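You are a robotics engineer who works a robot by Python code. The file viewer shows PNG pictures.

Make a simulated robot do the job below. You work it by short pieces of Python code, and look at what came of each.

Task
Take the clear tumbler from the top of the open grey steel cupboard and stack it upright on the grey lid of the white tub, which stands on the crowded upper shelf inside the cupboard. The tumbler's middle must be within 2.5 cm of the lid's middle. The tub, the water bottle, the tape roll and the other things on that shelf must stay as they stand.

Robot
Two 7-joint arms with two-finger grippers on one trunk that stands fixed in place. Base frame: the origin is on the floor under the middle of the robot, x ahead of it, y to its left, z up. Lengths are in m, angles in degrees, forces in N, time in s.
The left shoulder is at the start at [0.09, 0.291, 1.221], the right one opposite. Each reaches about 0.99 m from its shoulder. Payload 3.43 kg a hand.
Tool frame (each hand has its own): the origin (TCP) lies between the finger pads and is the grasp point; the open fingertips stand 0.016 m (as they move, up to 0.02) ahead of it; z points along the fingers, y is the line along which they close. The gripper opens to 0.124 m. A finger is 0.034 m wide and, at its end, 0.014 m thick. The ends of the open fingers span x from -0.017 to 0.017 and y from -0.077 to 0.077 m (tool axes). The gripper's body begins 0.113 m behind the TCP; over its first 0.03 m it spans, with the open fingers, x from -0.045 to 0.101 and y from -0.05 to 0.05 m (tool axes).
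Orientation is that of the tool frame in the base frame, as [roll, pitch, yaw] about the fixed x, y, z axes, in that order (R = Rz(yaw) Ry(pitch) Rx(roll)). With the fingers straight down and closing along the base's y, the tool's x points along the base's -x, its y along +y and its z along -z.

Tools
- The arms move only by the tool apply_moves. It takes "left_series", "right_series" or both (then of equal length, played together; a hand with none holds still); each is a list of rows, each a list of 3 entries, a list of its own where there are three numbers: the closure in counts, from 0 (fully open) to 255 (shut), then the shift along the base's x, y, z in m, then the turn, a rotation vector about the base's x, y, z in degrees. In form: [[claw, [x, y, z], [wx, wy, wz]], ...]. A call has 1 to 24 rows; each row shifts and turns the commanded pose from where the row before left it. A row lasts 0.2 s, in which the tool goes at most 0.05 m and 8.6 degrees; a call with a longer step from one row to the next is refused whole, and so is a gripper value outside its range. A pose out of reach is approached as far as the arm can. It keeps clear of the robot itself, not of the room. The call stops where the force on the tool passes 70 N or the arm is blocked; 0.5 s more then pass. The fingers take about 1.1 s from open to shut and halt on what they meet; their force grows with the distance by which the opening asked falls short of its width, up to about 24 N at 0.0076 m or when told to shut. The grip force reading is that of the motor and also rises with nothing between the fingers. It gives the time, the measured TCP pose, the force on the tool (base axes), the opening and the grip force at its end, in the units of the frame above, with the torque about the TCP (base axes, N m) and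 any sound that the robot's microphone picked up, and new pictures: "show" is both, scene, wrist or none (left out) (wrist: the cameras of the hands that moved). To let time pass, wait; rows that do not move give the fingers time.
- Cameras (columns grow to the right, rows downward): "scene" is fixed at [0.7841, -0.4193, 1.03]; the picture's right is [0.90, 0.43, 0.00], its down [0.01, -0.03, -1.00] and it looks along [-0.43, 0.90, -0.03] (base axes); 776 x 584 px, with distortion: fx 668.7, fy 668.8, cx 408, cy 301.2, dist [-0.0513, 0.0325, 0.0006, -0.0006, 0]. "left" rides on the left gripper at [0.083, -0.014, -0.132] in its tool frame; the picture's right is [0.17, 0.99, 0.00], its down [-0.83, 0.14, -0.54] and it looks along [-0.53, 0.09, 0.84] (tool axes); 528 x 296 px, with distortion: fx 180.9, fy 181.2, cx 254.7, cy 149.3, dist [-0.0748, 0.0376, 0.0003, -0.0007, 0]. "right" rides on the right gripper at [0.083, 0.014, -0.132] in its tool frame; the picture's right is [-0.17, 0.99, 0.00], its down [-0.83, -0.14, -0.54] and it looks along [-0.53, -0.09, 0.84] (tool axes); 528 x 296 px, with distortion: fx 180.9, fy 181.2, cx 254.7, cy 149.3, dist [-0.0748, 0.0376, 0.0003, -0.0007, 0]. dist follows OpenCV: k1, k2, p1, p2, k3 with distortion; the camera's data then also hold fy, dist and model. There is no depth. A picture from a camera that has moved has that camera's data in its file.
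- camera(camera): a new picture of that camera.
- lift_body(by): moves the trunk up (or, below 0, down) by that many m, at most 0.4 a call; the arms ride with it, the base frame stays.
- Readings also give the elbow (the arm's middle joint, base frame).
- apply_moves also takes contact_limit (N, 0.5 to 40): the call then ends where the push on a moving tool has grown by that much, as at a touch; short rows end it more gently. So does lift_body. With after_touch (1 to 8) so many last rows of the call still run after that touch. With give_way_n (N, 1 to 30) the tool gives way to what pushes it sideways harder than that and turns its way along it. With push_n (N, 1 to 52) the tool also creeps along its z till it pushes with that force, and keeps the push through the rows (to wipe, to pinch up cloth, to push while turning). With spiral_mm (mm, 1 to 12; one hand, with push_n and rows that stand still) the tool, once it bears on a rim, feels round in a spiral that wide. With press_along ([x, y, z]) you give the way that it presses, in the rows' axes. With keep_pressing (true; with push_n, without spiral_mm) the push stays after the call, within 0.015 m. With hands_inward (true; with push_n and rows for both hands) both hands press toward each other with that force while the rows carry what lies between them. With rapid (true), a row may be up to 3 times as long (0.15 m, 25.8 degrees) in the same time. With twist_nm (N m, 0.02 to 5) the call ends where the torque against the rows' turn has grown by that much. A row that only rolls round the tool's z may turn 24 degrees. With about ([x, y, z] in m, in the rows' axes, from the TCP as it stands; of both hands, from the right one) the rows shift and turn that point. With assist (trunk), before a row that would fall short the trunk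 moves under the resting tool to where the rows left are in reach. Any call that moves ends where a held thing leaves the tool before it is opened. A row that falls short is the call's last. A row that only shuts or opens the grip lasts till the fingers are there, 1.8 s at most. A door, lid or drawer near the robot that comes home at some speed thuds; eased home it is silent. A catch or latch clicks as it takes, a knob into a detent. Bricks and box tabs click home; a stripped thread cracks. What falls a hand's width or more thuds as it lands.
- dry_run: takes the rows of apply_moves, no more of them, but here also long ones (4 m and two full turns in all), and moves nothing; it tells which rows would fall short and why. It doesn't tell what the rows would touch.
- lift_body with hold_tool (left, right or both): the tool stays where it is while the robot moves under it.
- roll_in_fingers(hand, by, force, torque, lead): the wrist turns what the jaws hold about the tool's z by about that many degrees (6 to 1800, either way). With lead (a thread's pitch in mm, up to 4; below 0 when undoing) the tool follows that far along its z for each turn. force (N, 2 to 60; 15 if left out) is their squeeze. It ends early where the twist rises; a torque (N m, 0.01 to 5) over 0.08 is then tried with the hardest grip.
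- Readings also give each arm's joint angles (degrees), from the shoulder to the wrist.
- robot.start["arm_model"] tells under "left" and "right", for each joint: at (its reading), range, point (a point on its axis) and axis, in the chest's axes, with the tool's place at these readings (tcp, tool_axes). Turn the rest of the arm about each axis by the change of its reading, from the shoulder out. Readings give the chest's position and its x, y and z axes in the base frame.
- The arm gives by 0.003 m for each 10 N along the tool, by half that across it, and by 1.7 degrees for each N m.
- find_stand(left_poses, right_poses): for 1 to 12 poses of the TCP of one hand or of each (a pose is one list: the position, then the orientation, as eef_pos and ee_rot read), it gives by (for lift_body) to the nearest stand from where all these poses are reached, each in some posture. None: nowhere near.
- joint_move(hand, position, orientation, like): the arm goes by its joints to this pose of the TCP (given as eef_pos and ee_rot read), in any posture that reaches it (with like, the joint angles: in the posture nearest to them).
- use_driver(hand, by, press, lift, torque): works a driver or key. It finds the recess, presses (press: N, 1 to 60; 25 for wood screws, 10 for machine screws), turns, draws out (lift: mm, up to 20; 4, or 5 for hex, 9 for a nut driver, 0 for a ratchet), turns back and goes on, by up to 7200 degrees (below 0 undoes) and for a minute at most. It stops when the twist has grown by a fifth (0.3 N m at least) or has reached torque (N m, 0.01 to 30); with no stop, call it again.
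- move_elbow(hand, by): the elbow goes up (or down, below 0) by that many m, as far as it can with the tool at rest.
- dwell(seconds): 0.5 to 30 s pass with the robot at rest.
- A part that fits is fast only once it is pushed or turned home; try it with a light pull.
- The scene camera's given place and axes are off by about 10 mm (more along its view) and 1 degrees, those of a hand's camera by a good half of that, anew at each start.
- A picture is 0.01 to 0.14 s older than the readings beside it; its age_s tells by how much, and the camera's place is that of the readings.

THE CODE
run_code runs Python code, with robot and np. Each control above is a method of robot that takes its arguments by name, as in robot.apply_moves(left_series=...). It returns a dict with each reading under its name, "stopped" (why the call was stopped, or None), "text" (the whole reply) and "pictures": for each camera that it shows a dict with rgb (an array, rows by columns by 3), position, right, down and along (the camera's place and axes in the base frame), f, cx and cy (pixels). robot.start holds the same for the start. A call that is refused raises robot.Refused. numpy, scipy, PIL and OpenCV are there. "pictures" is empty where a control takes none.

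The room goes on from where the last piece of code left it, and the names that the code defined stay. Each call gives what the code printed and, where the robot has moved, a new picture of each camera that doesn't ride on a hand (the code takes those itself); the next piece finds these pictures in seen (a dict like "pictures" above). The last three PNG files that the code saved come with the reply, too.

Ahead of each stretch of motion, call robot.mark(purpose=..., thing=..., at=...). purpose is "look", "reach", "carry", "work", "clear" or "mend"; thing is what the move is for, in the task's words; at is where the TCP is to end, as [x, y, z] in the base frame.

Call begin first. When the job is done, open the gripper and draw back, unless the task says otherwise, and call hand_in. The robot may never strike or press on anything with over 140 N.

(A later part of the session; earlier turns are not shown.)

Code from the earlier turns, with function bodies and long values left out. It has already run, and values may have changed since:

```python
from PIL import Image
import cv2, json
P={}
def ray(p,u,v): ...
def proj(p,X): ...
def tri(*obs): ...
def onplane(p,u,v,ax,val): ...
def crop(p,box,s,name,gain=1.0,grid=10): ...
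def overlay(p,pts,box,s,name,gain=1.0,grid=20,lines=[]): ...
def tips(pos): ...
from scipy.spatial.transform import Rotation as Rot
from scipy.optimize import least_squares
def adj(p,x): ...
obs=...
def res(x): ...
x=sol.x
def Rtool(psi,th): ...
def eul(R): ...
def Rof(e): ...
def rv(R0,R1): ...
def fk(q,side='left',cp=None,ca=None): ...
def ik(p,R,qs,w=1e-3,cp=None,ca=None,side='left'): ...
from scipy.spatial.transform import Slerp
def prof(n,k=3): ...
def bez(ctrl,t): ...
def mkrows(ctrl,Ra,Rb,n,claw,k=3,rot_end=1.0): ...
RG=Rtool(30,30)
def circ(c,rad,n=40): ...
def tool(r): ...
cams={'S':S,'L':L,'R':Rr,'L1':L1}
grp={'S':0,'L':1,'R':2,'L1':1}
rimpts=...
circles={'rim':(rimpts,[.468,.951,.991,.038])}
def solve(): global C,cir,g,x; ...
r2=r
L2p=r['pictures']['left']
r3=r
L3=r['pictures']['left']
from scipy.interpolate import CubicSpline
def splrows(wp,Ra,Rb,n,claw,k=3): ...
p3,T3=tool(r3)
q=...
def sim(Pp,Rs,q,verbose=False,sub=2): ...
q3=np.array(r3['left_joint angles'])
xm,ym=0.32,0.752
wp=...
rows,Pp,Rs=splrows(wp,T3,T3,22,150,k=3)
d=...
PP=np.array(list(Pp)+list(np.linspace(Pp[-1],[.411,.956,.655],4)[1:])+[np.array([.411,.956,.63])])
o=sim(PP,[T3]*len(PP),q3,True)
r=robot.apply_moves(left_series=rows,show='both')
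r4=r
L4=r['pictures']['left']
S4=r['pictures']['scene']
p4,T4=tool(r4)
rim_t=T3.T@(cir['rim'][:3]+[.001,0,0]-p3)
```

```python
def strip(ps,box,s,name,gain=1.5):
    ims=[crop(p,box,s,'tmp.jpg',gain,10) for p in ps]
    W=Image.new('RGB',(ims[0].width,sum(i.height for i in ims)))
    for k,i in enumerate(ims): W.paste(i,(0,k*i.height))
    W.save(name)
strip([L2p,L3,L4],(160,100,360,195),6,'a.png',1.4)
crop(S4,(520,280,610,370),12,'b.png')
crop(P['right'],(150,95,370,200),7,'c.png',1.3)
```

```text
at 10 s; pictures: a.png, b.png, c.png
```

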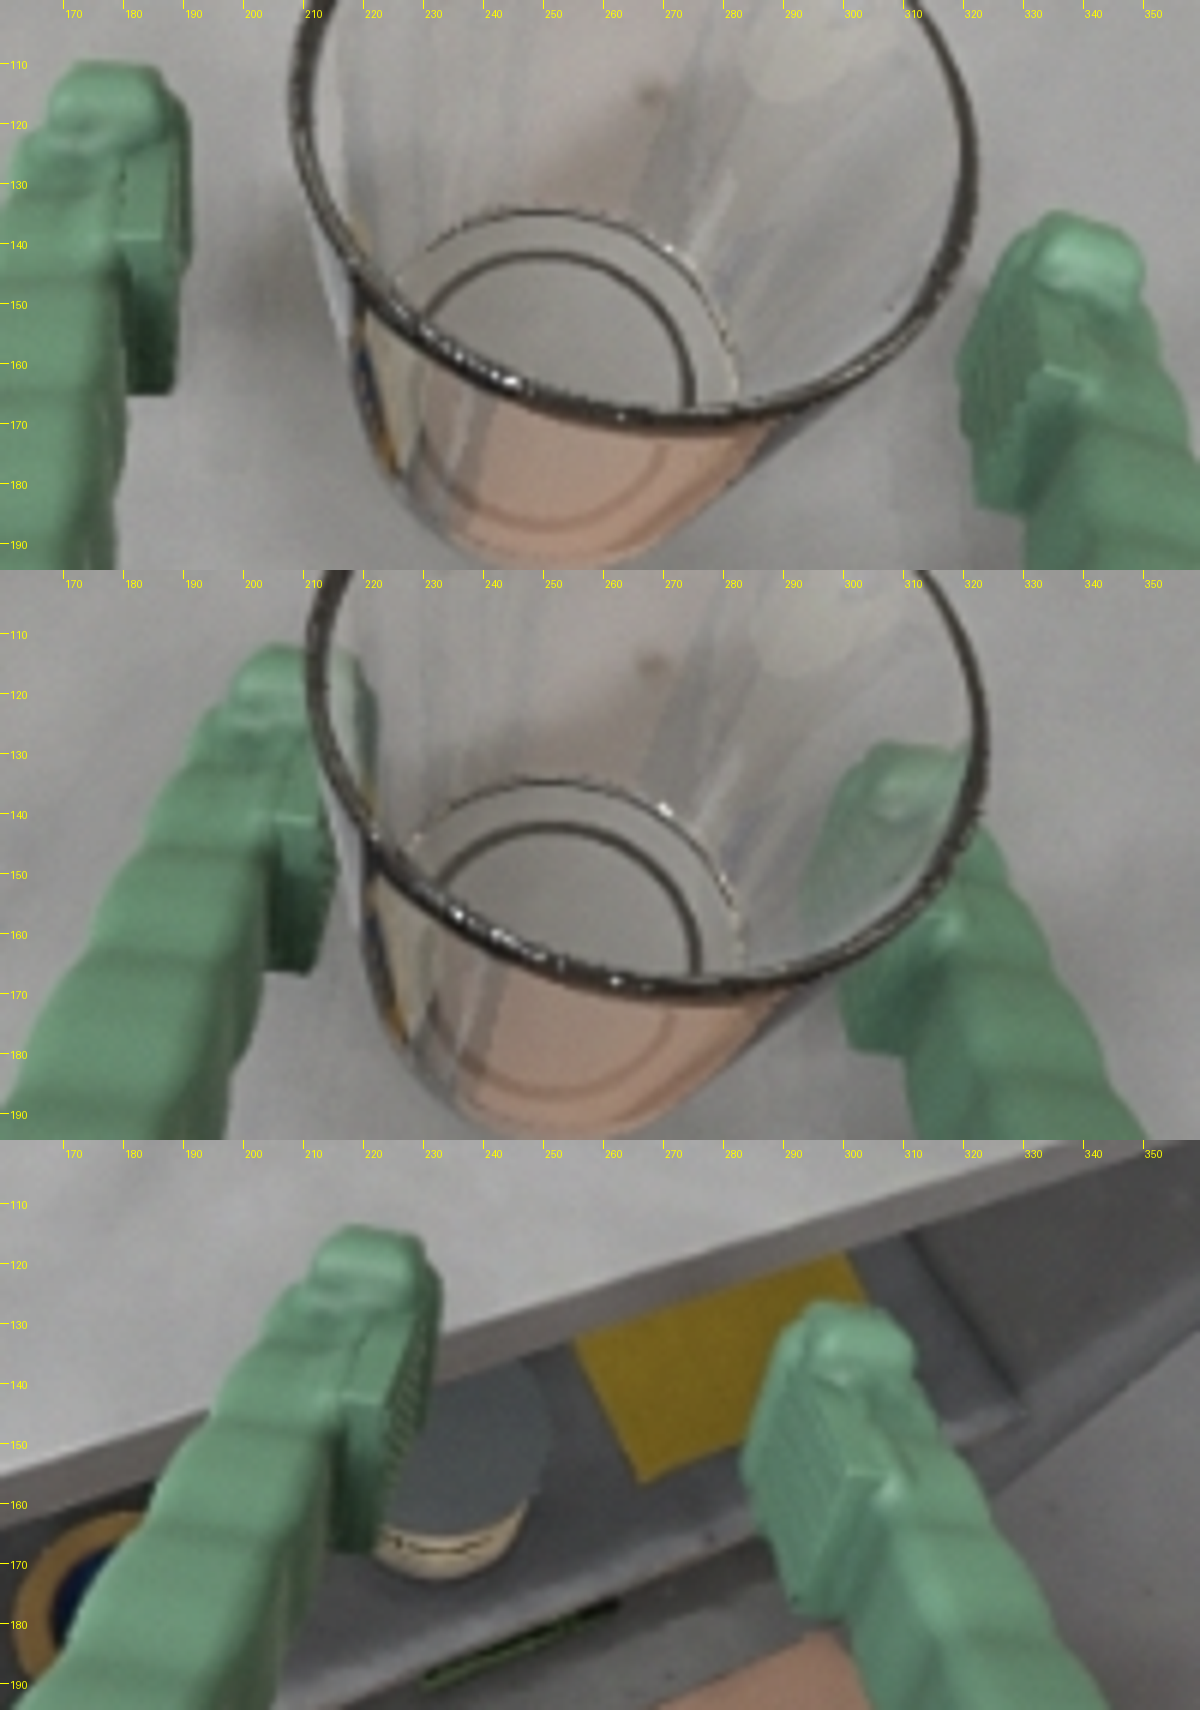

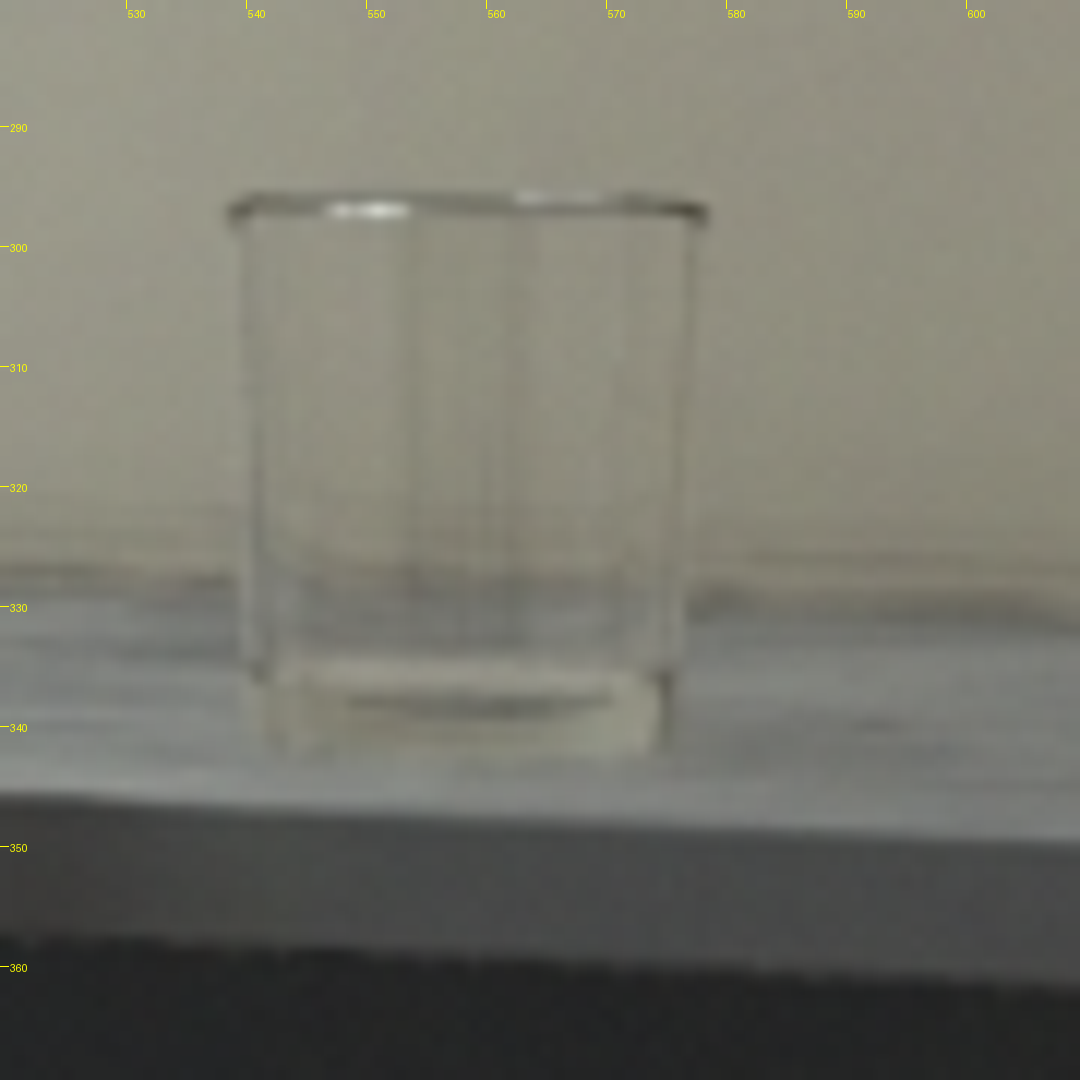

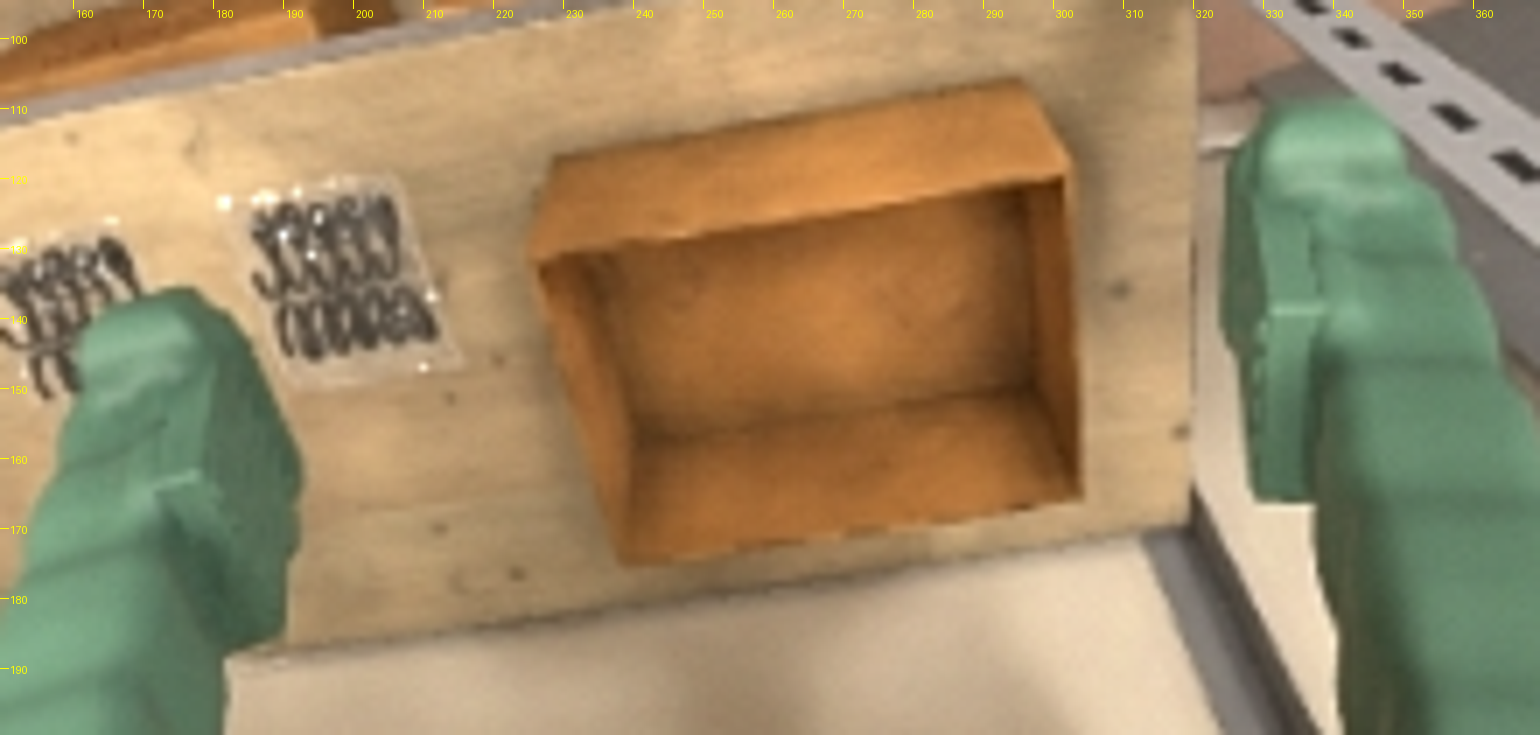

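```python
Cc=adj(L4,x[6:12])
def tl(u,v,xv):
    o,d=ray(Cc,u,v);o=T4.T@(o-p4);d=T4.T@d;return o+d*(xv-o[0])/d[0]
for name,pts in {'open L rear,front':[(186.3,139),(187.5,123)],'open R':[(333.3,160.5),(331,143)],
   '.075 L':[(211,141),(215,125)],'.051 L':[(222.5,143.5),(228,127)],'.051 R':[(301,153.5),(293,137)]}.items():
    for xv in(0.011,):
        a,b=[tl(*uv,xv) for uv in pts];print(name,a,b,'angle',np.degrees(np.arctan2(abs(b[1])-abs(a[1]),b[2]-a[2])))
for name,uv in{'open L':(188,165),'open R':(322,183.5),'.075 L':(211,166.5),'.075 R':(300.5,178.5),'.051 L':(221.5,168),'.051 R':(291,176.5)}.items(): print(name,'bottom rear',tl(*uv,-.011))
print('pivots',tl(163,264,.022),tl(369,281,.022))
print('tips',[tl(*uv,.017) for uv in[(177,110),(339,135),(206,112),(310,128),(220,114),(301,127)]])
print('tumbler base',onplane(Cc,271.5,62.5,2,.903),onplane(C['L1'],256.8,117.8,2,.903))
print('scene',onplane(C['S'],558.5,296.5,1,.932))
crop(L4,(235,0,335,95),11,'a.png',1.4)
```

```text
open L rear,front [ 0.011  -0.0523 -0.0233] [ 0.011  -0.059   0.0005] angle 15.66739783088969
open R [ 0.011   0.056  -0.0232] [0.011  0.0646 0.0047] angle 17.05455716834053
.075 L [ 0.011  -0.0355 -0.0212] [ 0.011  -0.0375  0.0043] angle 4.462685531163043
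.051 L [ 0.011  -0.0271 -0.0223] [ 0.011  -0.0267  0.0043] angle -1.0221492298064763
.051 R [ 0.011   0.0311 -0.0201] [0.011  0.0293 0.0046] angle -4.121263435777719
open L bottom rear [-0.011  -0.0514 -0.0246]
open R bottom rear [-0.011   0.0549 -0.0253]
.075 L bottom rear [-0.011  -0.0344 -0.0226]
.075 R bottom rear [-0.011   0.0373 -0.0226]
.051 L bottom rear [-0.011  -0.0262 -0.0227]
.051 R bottom rear [-0.011   0.0294 -0.0216]
pivots [ 0.022  -0.032  -0.1076] [ 0.022   0.0314 -0.1077]
tips [array([ 0.017 , -0.0702,  0.0091]), array([0.017 , 0.0724, 0.0112]), array([ 0.017 , -0.0474,  0.0141]), array([0.017 , 0.0457, 0.0158]), array([ 0.017 , -0.0354,  0.0144]), array([0.017 , 0.0369, 0.0147])]
tumbler base [0.4652 0.9412 0.903 ] [0.4682 0.9524 0.903 ]
scene [0.4607 0.932  0.9918]
at 10 s; pictures: a.png
```

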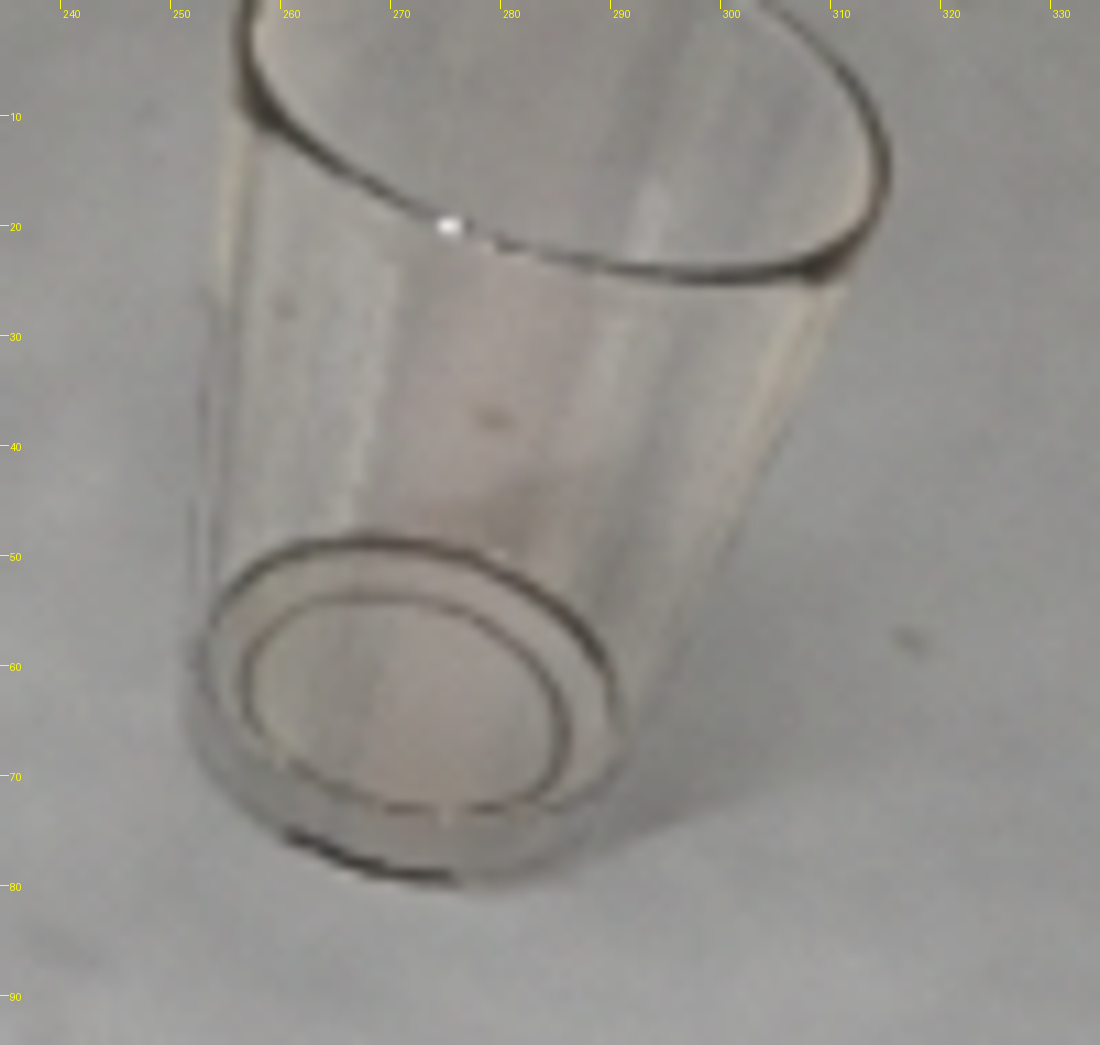

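```python
def fitcirc(cam,pts,z,rad,c0,free=False):
    def f(c):
        cc=[c[0],c[1],c[2] if free else z]
        pl=proj(cam,circ(cc,rad,361));out=[]
        for uv in pts:
            i=np.argmin(np.linalg.norm(pl[:-1]-uv,axis=1));t=pl[(i+1)%360]-pl[(i-1)%360];t/=np.linalg.norm(t);d=uv-pl[i];out.append(t[0]*d[1]-t[1]*d[0])
        return out
    s=least_squares(f,c0,x_scale=.01);return s.x,np.round(s.fun,1)
pts=np.array([(256.7,2),(258,9),(265,15.5),(275.3,20),(287,23.3),(299,24.5),(309,23),(314.5,15),(312,6),(304,0)])
c4,e=fitcirc(Cc,pts,.9926,.0377,[.462,.938]);print(c4,e)
print(fitcirc(C['L1'],np.array(rimpts['L1']),.9926,.0377,[.462,.938]))
print(proj(C['S'],[*c4,.9926]))
h=np.array([.5,.866,0])
TC=np.array([*c4,0])+np.array([.0006,-.0003,0])
G2=TC+0.014*h+[0,0,0.947]
print(G2)
rows,Pp,Rs=mkrows([p4,G2-0.11*h+[0,0,.022],G2-0.05*h+[0,0,.012],G2],T4,RG,11,0,k=3)
print(np.round(Pp,3));print(robot.dry_run(left_series=rows)['text'])
```

```text
[0.4592 0.9326] [-0.1  1.   0.8 -0.1 -0.3 -0.2  0.4 -0.2  1.3  0.7]
(array([0.4671, 0.9505]), array([-0.3,  0.2,  0.3,  0.4,  0.5,  0.2, -0.2, -0.2,  0.4,  0.7,  0. ,
       -0.3, -0.1,  0.8]))
[[557.8491 296.0715]]
[0.4668 0.9444 0.947 ]
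max step 0.02574947442176362 0.02566424181455351
[[0.349 0.778 0.968]
 [0.353 0.783 0.968]
 [0.362 0.793 0.968]
 [0.374 0.807 0.968]
 [0.39  0.827 0.967]
 [0.405 0.848 0.965]
 [0.42  0.869 0.963]
 [0.434 0.89  0.959]
 [0.448 0.912 0.955]
 [0.457 0.928 0.951]
 [0.464 0.939 0.948]
 [0.467 0.944 0.947]]
every row is in reach
at 10 s; pictures: scene
```

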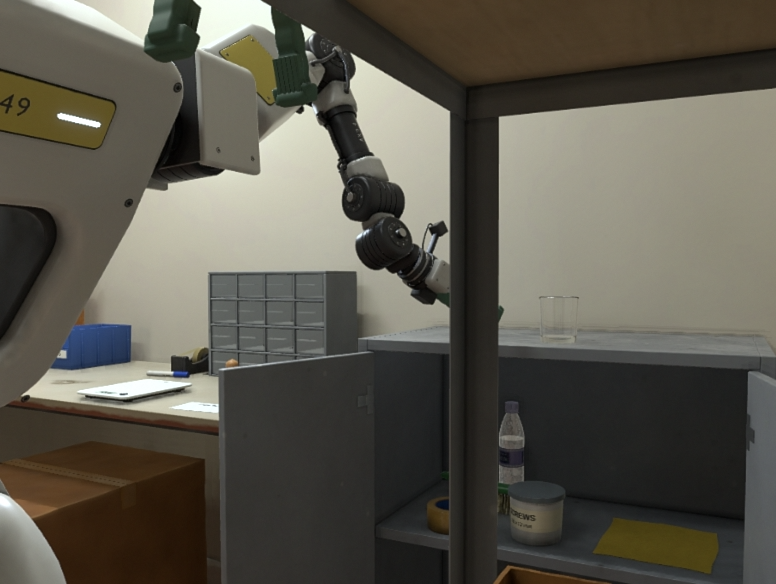

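```python
robot.mark(purpose='mend',thing='clear tumbler',at=[float(a) for a in G2])
r=robot.apply_moves(left_series=rows,show='both');r5=r
print(r['text'])
L5=r['pictures']['left']
overlay(adj(L5,x[6:12]),[r['left_eef_pos']],(100,0,428,296),4,'a.png',1.2,20,lines=[circ([*TC[:2],.9926],.0377),circ([*TC[:2],.9015],.033)])
crop(r['pictures']['scene'],(480,230,620,360),8,'b.png',1.2,10)
```

```text
time_s: 12.5
left_eef_pos: [0.4685, 0.9454, 0.9456]
left_ee_rot: [-180.0, -59.9, 59.8]
left_contact_force: [0.2, -0.4, -0.8]
left_torque: [-0.01, -0.04, -0.01]
left_grip_width: 0.1234
left_finger_force: 0.0
left_joint angles: [30.1, 106.1, -40.9, 90.7, -15.1, -36.5, -35.7]
left_elbow: [0.1152, 0.6679, 1.3079]
right_eef_pos: [0.4332, -0.0001, 1.195]
right_ee_rot: [-180.0, 0.2, 179.9]
right_contact_force: [0.1, 0.4, 0.7]
right_torque: [0.06, 0.03, 0.01]
right_grip_width: 0.124
right_finger_force: 0.0
right_joint angles: [169.7, 3.6, -94.6, 98.6, -79.9, 46.4, -172.5]
right_elbow: [0.3549, -0.2819, 1.5029]
left joints allow a turn about the tool's z of: [200.0, -220.0]
trunk travel left (down, up): [-0.375, 0.216]
chest position: [0.0731, -0.0003, 1.2313]
chest axes: [[0.8466, 0.0001, -0.5322], [0.0, 1.0, 0.0001], [0.5322, -0.0001, 0.8466]]
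at 12 s; pictures: scene, a.png, b.png
```

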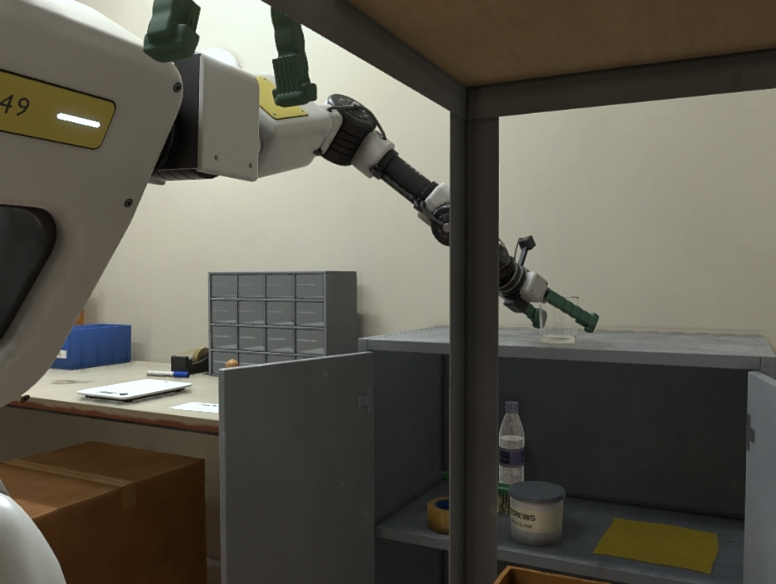

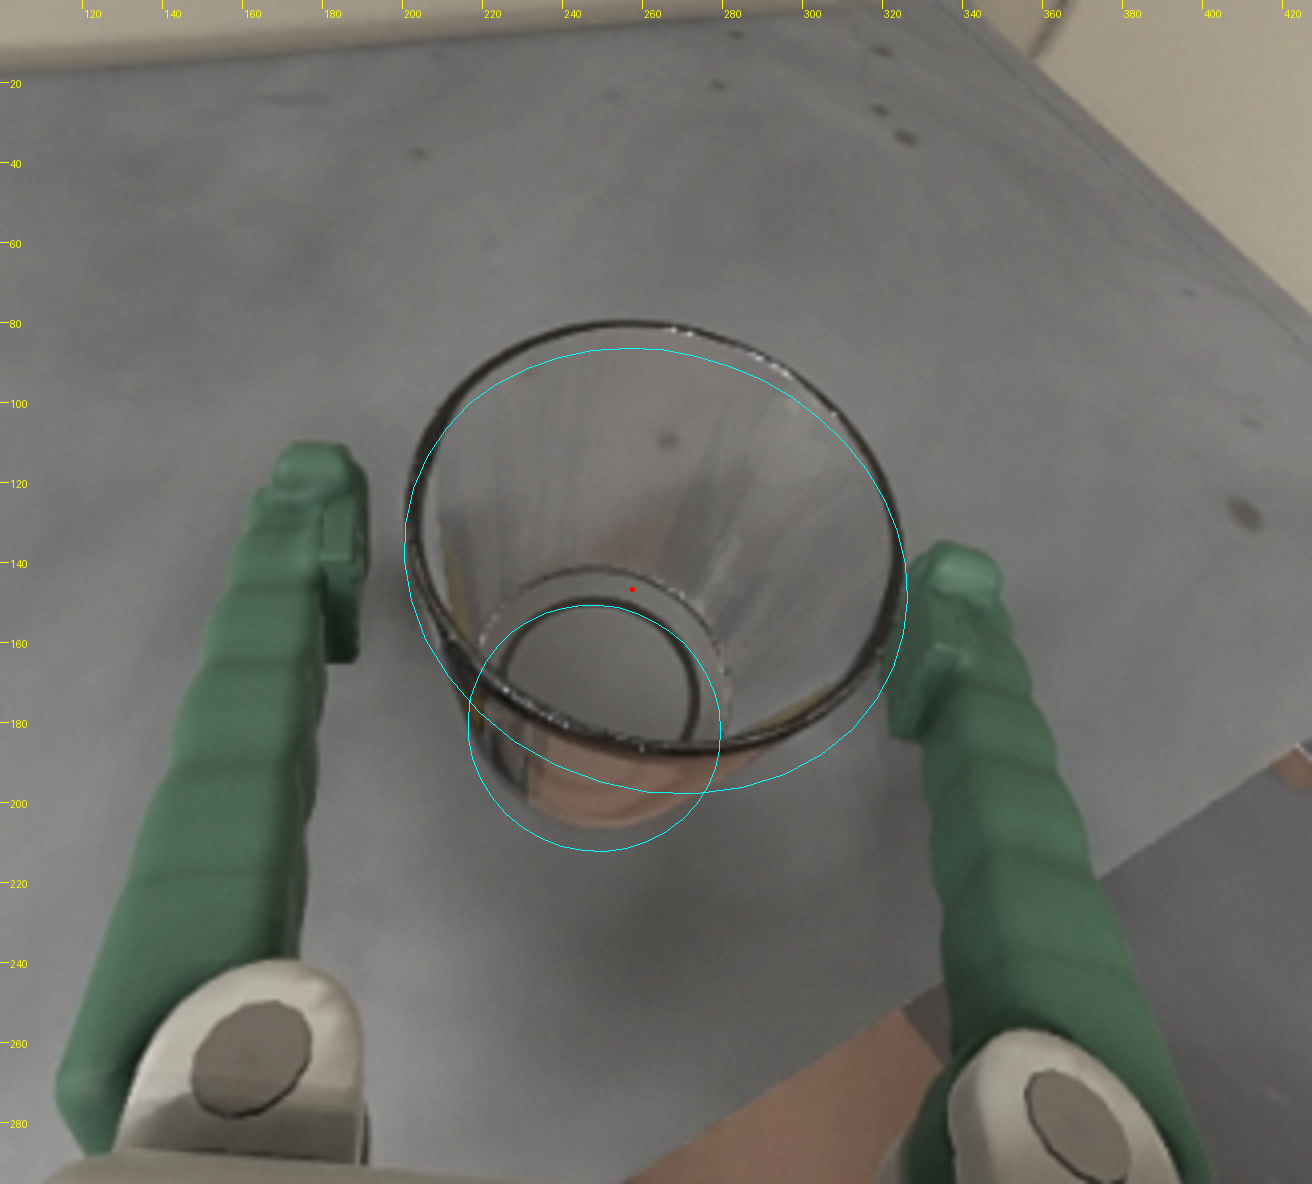

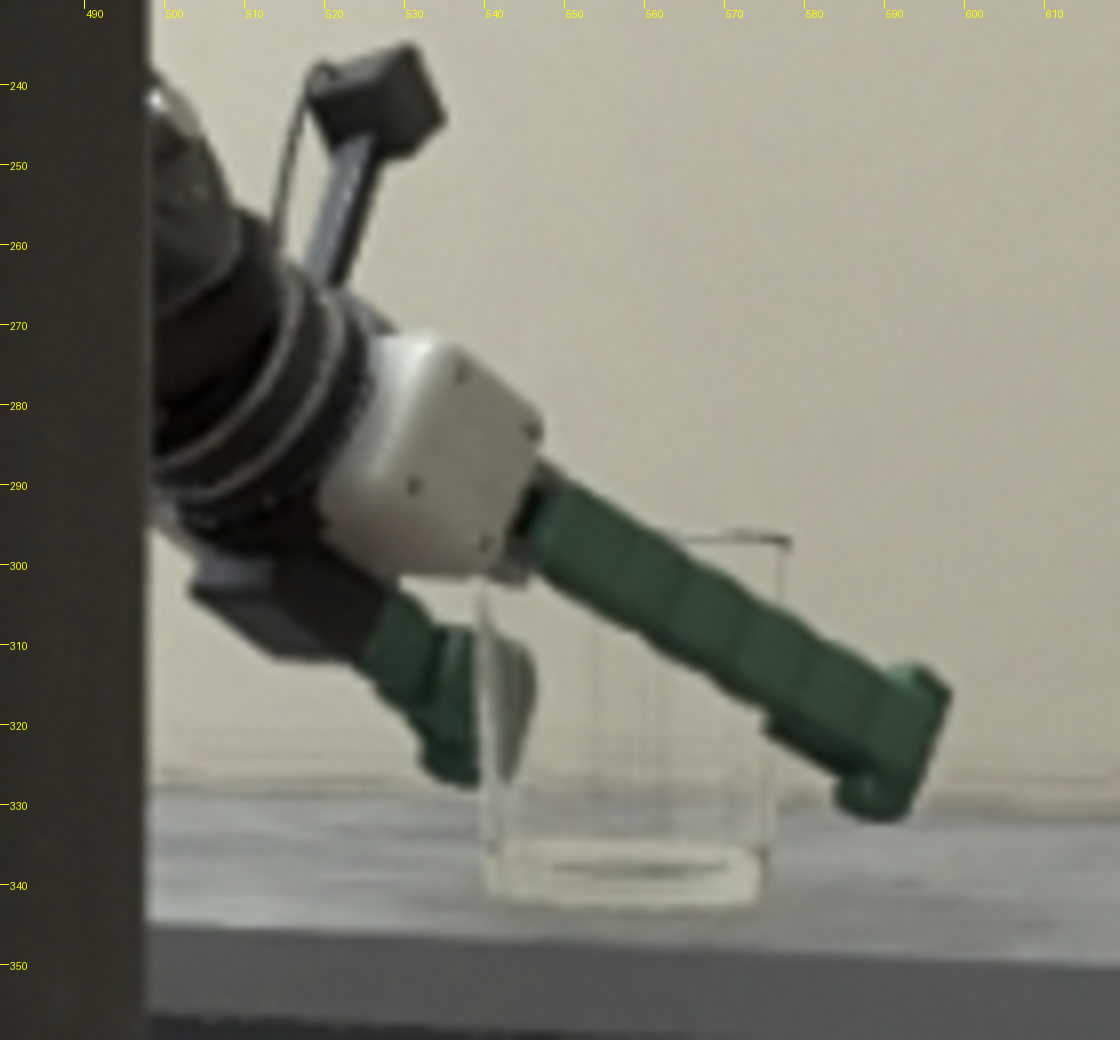

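```python
from scipy.ndimage import map_coordinates,gaussian_filter
def rimdetect(p,init,span=4):
    gI=gaussian_filter(p['rgb'].astype(float).mean(2),.7)
    (cx,cy),(a,b),ang=cv2.fitEllipse(np.array(init,np.float32));an=np.radians(ang);out=[]
    for t in np.linspace(0,2*np.pi,24,endpoint=False):
        e=np.array([a/2*np.cos(t),b/2*np.sin(t)]);n=np.array([np.cos(t)/a,np.sin(t)/b]);n/=np.linalg.norm(n)
        M=np.array([[np.cos(an),-np.sin(an)],[np.sin(an),np.cos(an)]]);e=M@e+[cx,cy];n=M@n
        s=np.linspace(-span,span,41);pp=e+s[:,None]*n
        if pp[:,1].min()<0: continue
        v=map_coordinates(gI,[pp[:,1],pp[:,0]],order=1);w=np.clip(min(v[0],v[-1])-v,0,None)**2
        if w.max()>100: out.append(tuple(e+n*(w@s)/w.sum()))
    return out
rp5=rimdetect(L5,[(202,128),(215,95),(255,80),(295,92),(320,122),(323,150),(305,178),(270,187),(230,174),(208,152)])
rp2=rimdetect(L2p,[(209,118),(222,87),(257,74),(295,85),(318,110),(321,135),(305,161),(275,170),(240,162),(218,143)])
rp3=rimdetect(L3,[(212,118),(224,87),(259,74),(297,85),(320,110),(323,135),(307,161),(277,169),(242,161),(220,143)])
print(len(rp5),len(rp2))
cams.update({'L2':L2p,'L4':L4,'L5':L5});grp.update({'L2':1,'L4':1,'L5':1})
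rimpts['L2']=rp2
circles['rimB']=({'L4':[tuple(a) for a in pts],'L5':rp5},[.461,.936,.9926,.038])
obs['spotA']={'L1':(372.3,104.7),'L2':(411.5,132.5),'L4':(379.5,55),'L5':(410.5,127.8)}
obs['spot2'].update({'L2':(327,37.7),'L5':(325.7,33.7)})
obs['spot3'].update({'L2':(321,15.5),'L5':(319.7,12)})
obs['spotB']={'L1':(78.5,116),'L2':(59,127),'L4':(97.3,49.5)}
obs['topfr'].update({'L2':(502.5,143.5),'L4':(441,66.3)})
obs['cfl']['L4']=(266.3,156.5)
solve()
```

```text
23 24
Traceback (most recent call last):
  File "code22", line 27, in <module>
    solve()
    ~~~~~^^
  File "code12", line 63, in solve
    sol=least_squares(res,np.r_[x[:18],X0.ravel(),np.concatenate([circles[k][1] for k in cn])],loss='soft_l1',x_scale=0.01,max_nfev=40)
  File "code12", line 40, in res
    r+=[(g[k][2]-g['topfr'][2])/.002 for k in('spot1','spot2','spot3','topbr')]
         ~^^^
KeyError: 'spot1'
at 12 s; pictures: none, as the robot has not moved
```

```python
obs['spot1']=obs.pop('spotA')
solve()
p5,T5=tool(r5);p2,T2=tool(r2)
for nm,c,p in[('first',cir['rim'],p2),('now',cir['rimB'],p5)]:
    d=c[:3]-p;print(nm,'fwd',d@h,'lat',d@np.array([.866,-.5,0]),'up',d[2])
```

```text
S [-0.0033  0.0041  0.0152] [-0.1087 -0.5736 -0.0447]
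L [-0.0043 -0.0006 -0.0016] [-0.6357 -0.2252 -0.3412]
R [ 0.0005 -0.0013  0.0016] [-0.6038 -0.0388  0.8399]
binner [0.4681 0.9523 0.9103] [-0.   0.9  1.   0.8]
lid [0.413  0.9574 0.5832] [-0.4  0.1  0.1  1. ]
cfl [0.5381 0.9227 0.4829] [-0.2 -0.1  0.6  0.4 -0.2  0.3 -0.1  0.2]
cfr [0.7548 0.9191 0.483 ] [-0.1 -0.1  1.1 -0.  -0.8  0.1]
cbr [0.7618 1.1404 0.4832] [ 0.3 -0.1 -0.2 -0.9]
topbr [0.8446 1.2524 0.9001] [-0.   0.1 -0.7 -1.1 -0.  -1.6]
doorh [0.8066 0.8308 0.8735] [ 0.4 -0.6  0.4 -1.4 -0.   0.3]
doorf [0.8888 0.4727 0.8744] [ 0.2  0.5 -0.3 -0.6]
hinge [0.8147 0.7785 0.7761] [-0.1  0.5 -0.9 -0.7  1.1  1.7]
shelfr [0.8205 0.8715 0.4822] [-0.3 -0.4  0.4  0.4]
green [0.6208 0.94   0.066 ] [-0.   0.2 -0.  -0.2]
foot [ 0.5346  0.2107 -0.0102] [-0.1 -1.1  0.5  1.1]
boxd [ 0.6075 -0.1232  0.7889] [-0.1  0.4 -0.1 -0.5]
boxe [0.8053 0.1279 0.7844] [-0.1  0.6 -0.1 -0.6]
topfr [0.8473 0.8391 0.8999] [ 0.5  0.8  1.1 -0.1 -0.4  0.4 -0.2  0. ]
spot2 [0.7174 1.1396 0.8996] [ 0.6 -0.1  0.6 -0.7 -0.3 -0.2  0.2  1.2]
spot3 [0.7542 1.2121 0.8995] [ 0.5 -0.3  0.6 -0.5 -0.2 -0.3  0.2  0.9]
spotB [0.0158 1.4535 0.4907] [15.6 -4.8 -1.   0.  -0.1 48.1]
spot1 [0.716  0.91   0.9002] [ 0.3 -0.5 -0.3 -0.4 -0.3  0.3  0.4  0.7]
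known [ 0.7 -0.1 -0.8  0.4 -0.6  0.3 -1.5  0.3]
rim [0.4682 0.9541 0.9913 0.0389] [-0.   0.2  0.1  0.  -0.1 -0.6 -1.2 -1.2 -0.1  0.5 -0.1 -0.3  0.1  1.3
  0.6  0.3 -0.6  0.2  0.4 -0.3  1.   1.1  0.3  0.2  0.2 -0.2  0.3  1.4
  1.6 -0.9 -0.7 -1.5 -1.5 -0.9 -0.3  0.3  0.5  1.   1.2  1.9  1.6  0.3
 -0.2 -1.  -1.4 -0.9 -0.2  1.   0.7 -0. ]
rimB [0.4621 0.94   0.9911 0.0392] [-0.9  0.8  0.8 -0.2 -0.4 -0.1  0.7 -0.1  1.3  0.4  1.5  2.7 -0.2 -0.7
 -1.1 -1.3 -0.4 -0.1  0.2  0.6  1.5  0.8  1.3  0.6 -0.1 -0.7 -1.2 -0.9
 -1.1 -1.   0.5  0.6  0.6]
sym [ 0.0161 -0.0514 -0.0306] -0.544066154171463
sym [ 0.0183 -0.0696  0.0006] -0.2818277968645201
sym [-0.005  -0.051  -0.0313] 0.21706677849726735
first fwd 0.0025909514423730997 lat -0.0012286235632862764 up 0.04333930284264731
now fwd -0.007926146312341925 lat -0.002845644978439316 up 0.04549743605091694
at 12 s; pictures: none, as the robot has not moved
```

```python
obs.pop('spotB')
lat=np.array([.866,-.5,0])
sh=0.006*h-0.0022*lat
robot.mark(purpose='mend',thing='clear tumbler',at=[float(a) for a in p5+sh])
r=robot.apply_moves(left_series=[[40,[float(a) for a in sh],[0,0,0]],[255,[0,0,0],[0,0,0]]],show='both');r6=r
print(r['text'][:330])
L6=r['pictures']['left'];S6=r['pictures']['scene']
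print(r['left_grip_width'],r['left_finger_force'])
if r['left_grip_width']>0.068 and r['left_finger_force']>20:
    robot.mark(purpose='carry',thing='clear tumbler',at=[0.42,0.969,0.63])
    r=robot.apply_moves(left_series=[[255,[0,0,.003],[0,0,0]],[255,[0,0,.005],[0,0,0]],[255,[0,0,.004],[0,0,0]],[255,[0,0,0],[0,0,0]],[255,[0,0,0],[0,0,0]]],show='both');r7=r
    print(r['text'])
    L7=r['pictures']['left'];S7=r['pictures']['scene']
    strip([L6,L7],(170,70,360,225),5,'a.png',1.3)
    strip([S6,S7],(510,275,620,355),9,'b.png',1.2)
```

```text
time_s: 13.8
left_eef_pos: [0.469, 0.9515, 0.9453]
left_ee_rot: [-179.9, -59.9, 59.6]
left_contact_force: [-1.0, 0.4, 0.2]
left_torque: [0.04, 0.0, -0.02]
left_grip_width: 0.0775
left_finger_force: 23.5
left_joint angles: [29.9, 105.6, -40.5, 89.1, -14.9, -35.3, -36.5]
left_elbow: [0.1184, 0.6648, 1.3016]
right_eef_pos: [0.4332,
0.0775 23.5
time_s: 14.9
left_eef_pos: [0.4697, 0.9527, 0.9574]
left_ee_rot: [-179.9, -60.0, 59.6]
left_contact_force: [0.6, 0.0, -3.0]
left_mean force: [0.27, 0.0, -2.68]
left_torque: [0.0, 0.0, 0.0]
left_grip_width: 0.0775
left_finger_force: 23.2
left_joint angles: [30.6, 107.2, -40.9, 90.0, -15.9, -34.8, -35.3]
left_elbow: [0.1177, 0.6629, 1.3116]
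right_eef_pos: [0.4339, 0.0013, 1.1947]
right_ee_rot: [-180.0, 0.1, 179.9]
right_contact_force: [-0.4, -0.4, 0.7]
right_mean force: [-0.04, 0.08, 0.14]
right_torque: [0.01, 0.01, 0.0]
right_grip_width: 0.124
right_finger_force: 0.0
right_joint angles: [169.7, 3.6, -94.6, 98.6, -79.9, 46.4, -172.5]
right_elbow: [0.35, -0.2824, 1.5015]
left joints allow a turn about the tool's z of: [190.0, -220.0]
trunk travel left (down, up): [-0.375, 0.216]
chest position: [0.0733, 0.0002, 1.2313]
chest axes: [[0.8465, -0.0002, -0.5324], [0.0, 1.0, -0.0004], [0.5324, 0.0003, 0.8465]]
at 15 s; pictures: scene, a.png, b.png
```

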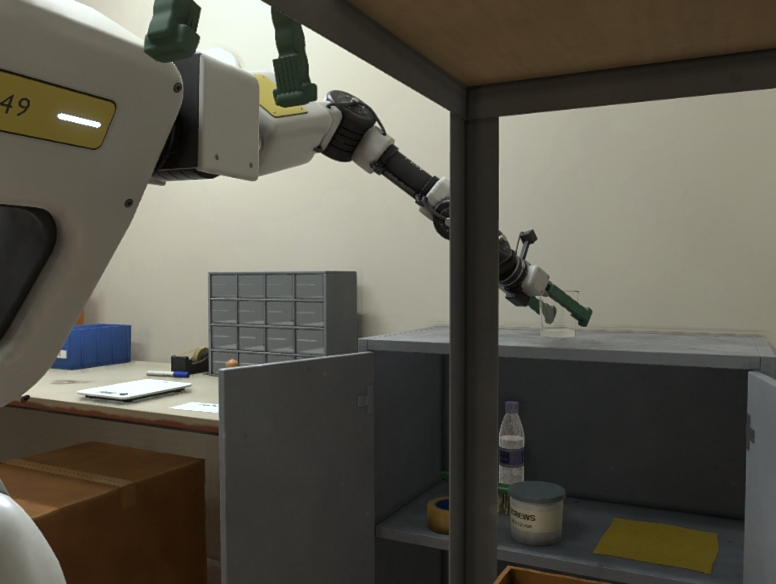

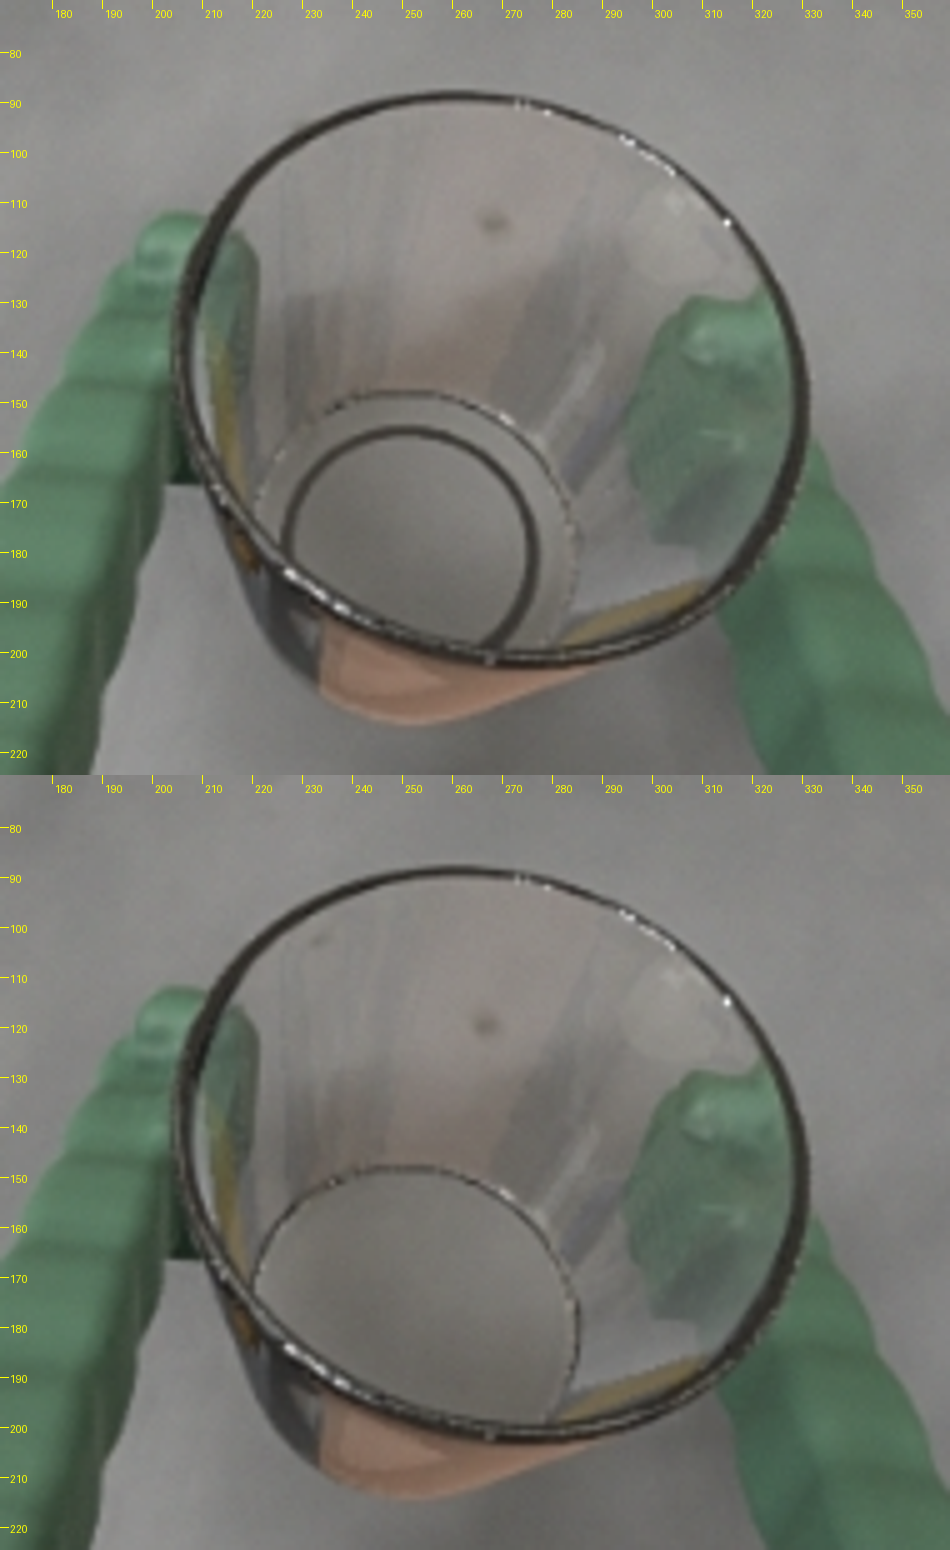

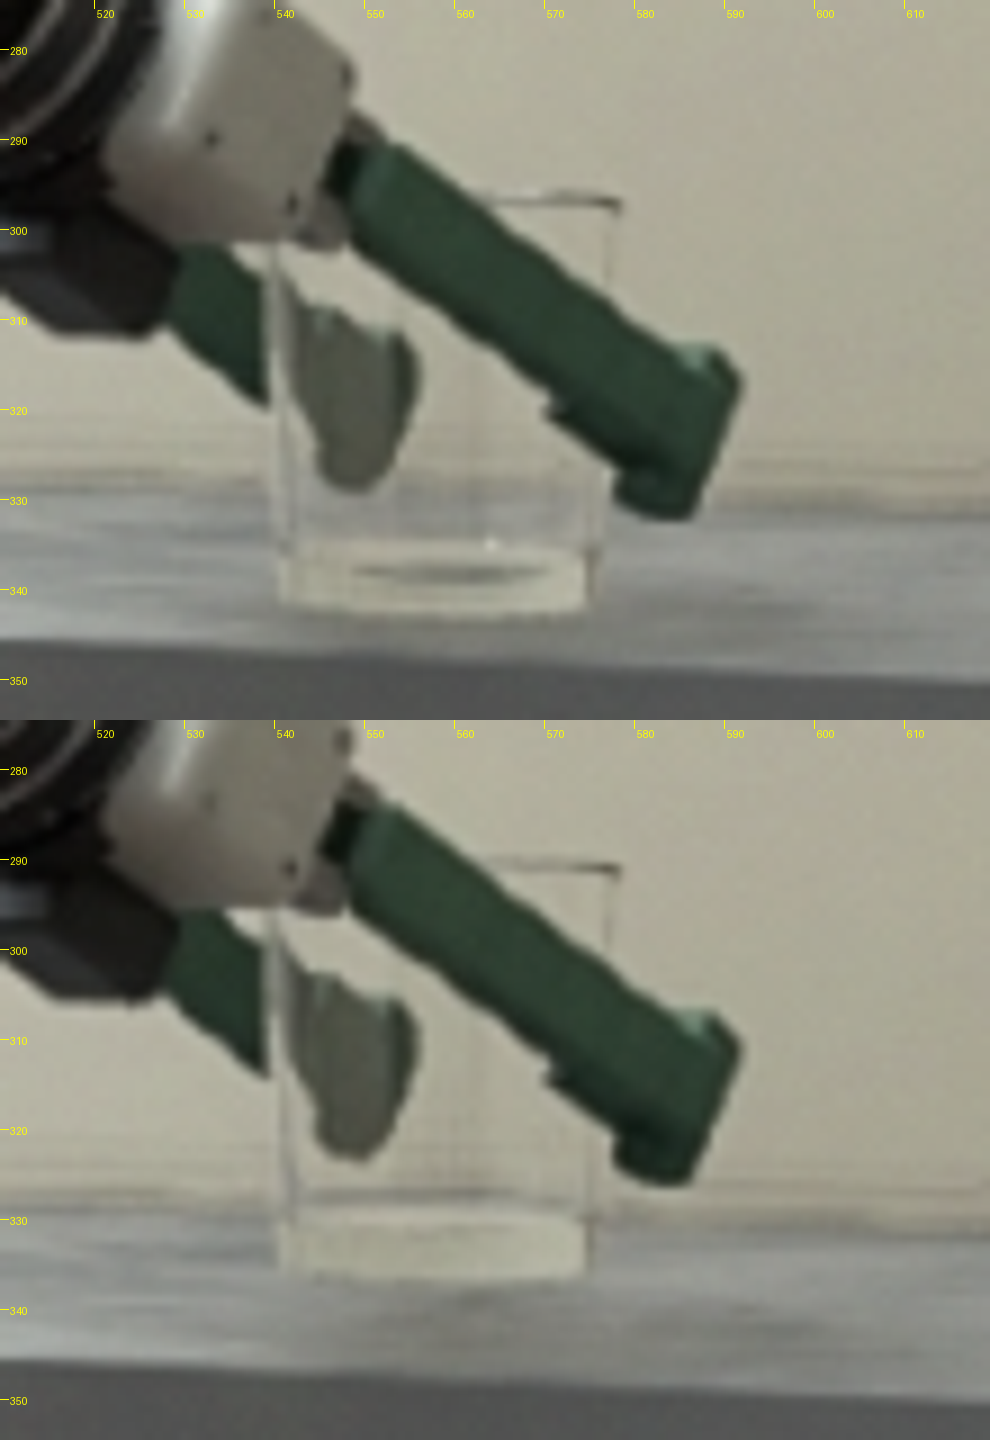

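```python
p7,T7=tool(r7);p6,T6=tool(r6)
rows,Pp,Rs=mkrows([p7,p7+[-.008,-.012,.018],(0.438,0.905,0.975)],T7,T7,5,255,k=2)
r=robot.apply_moves(left_series=rows,show='both');r8=r
print(r['text'][:300],r['stopped'])
L8=r['pictures']['left'];S8=r['pictures']['scene']
init=[(206,140),(220,105),(260,88),(300,100),(324,130),(329,160),(310,190),(275,201),(235,190),(213,168)]
def ell(p): 
    e=cv2.fitEllipse(np.array(rimdetect(p,init),np.float32));return np.round(np.r_[e[0],e[1],e[2]],2)
for p in(L6,L7,L8): print(ell(p))
strip([L7,L8],(170,70,360,225),4,'a.png',1.3)
```

```text
max step 0.02056850656015946 0.0
time_s: 16.2
left_eef_pos: [0.4369, 0.9058, 0.9742]
left_ee_rot: [180.0, -60.0, 59.7]
left_contact_force: [0.5, -0.2, -1.9]
left_torque: [0.05, -0.02, 0.01]
left_grip_width: 0.0775
left_finger_force: 23.1
left_joint angles: [34.0, 115.2, -48.9, 103.4, -15.0, -40.3, -27.9]
left_elbow: [0.1073, 0.6469 None
[267.64 145.24 111.11 125.92 111.59]
[267.61 145.26 111.23 125.88 111.28]
[267.63 145.25 111.43 125.57 111.19]
at 16 s; pictures: scene, a.png
```

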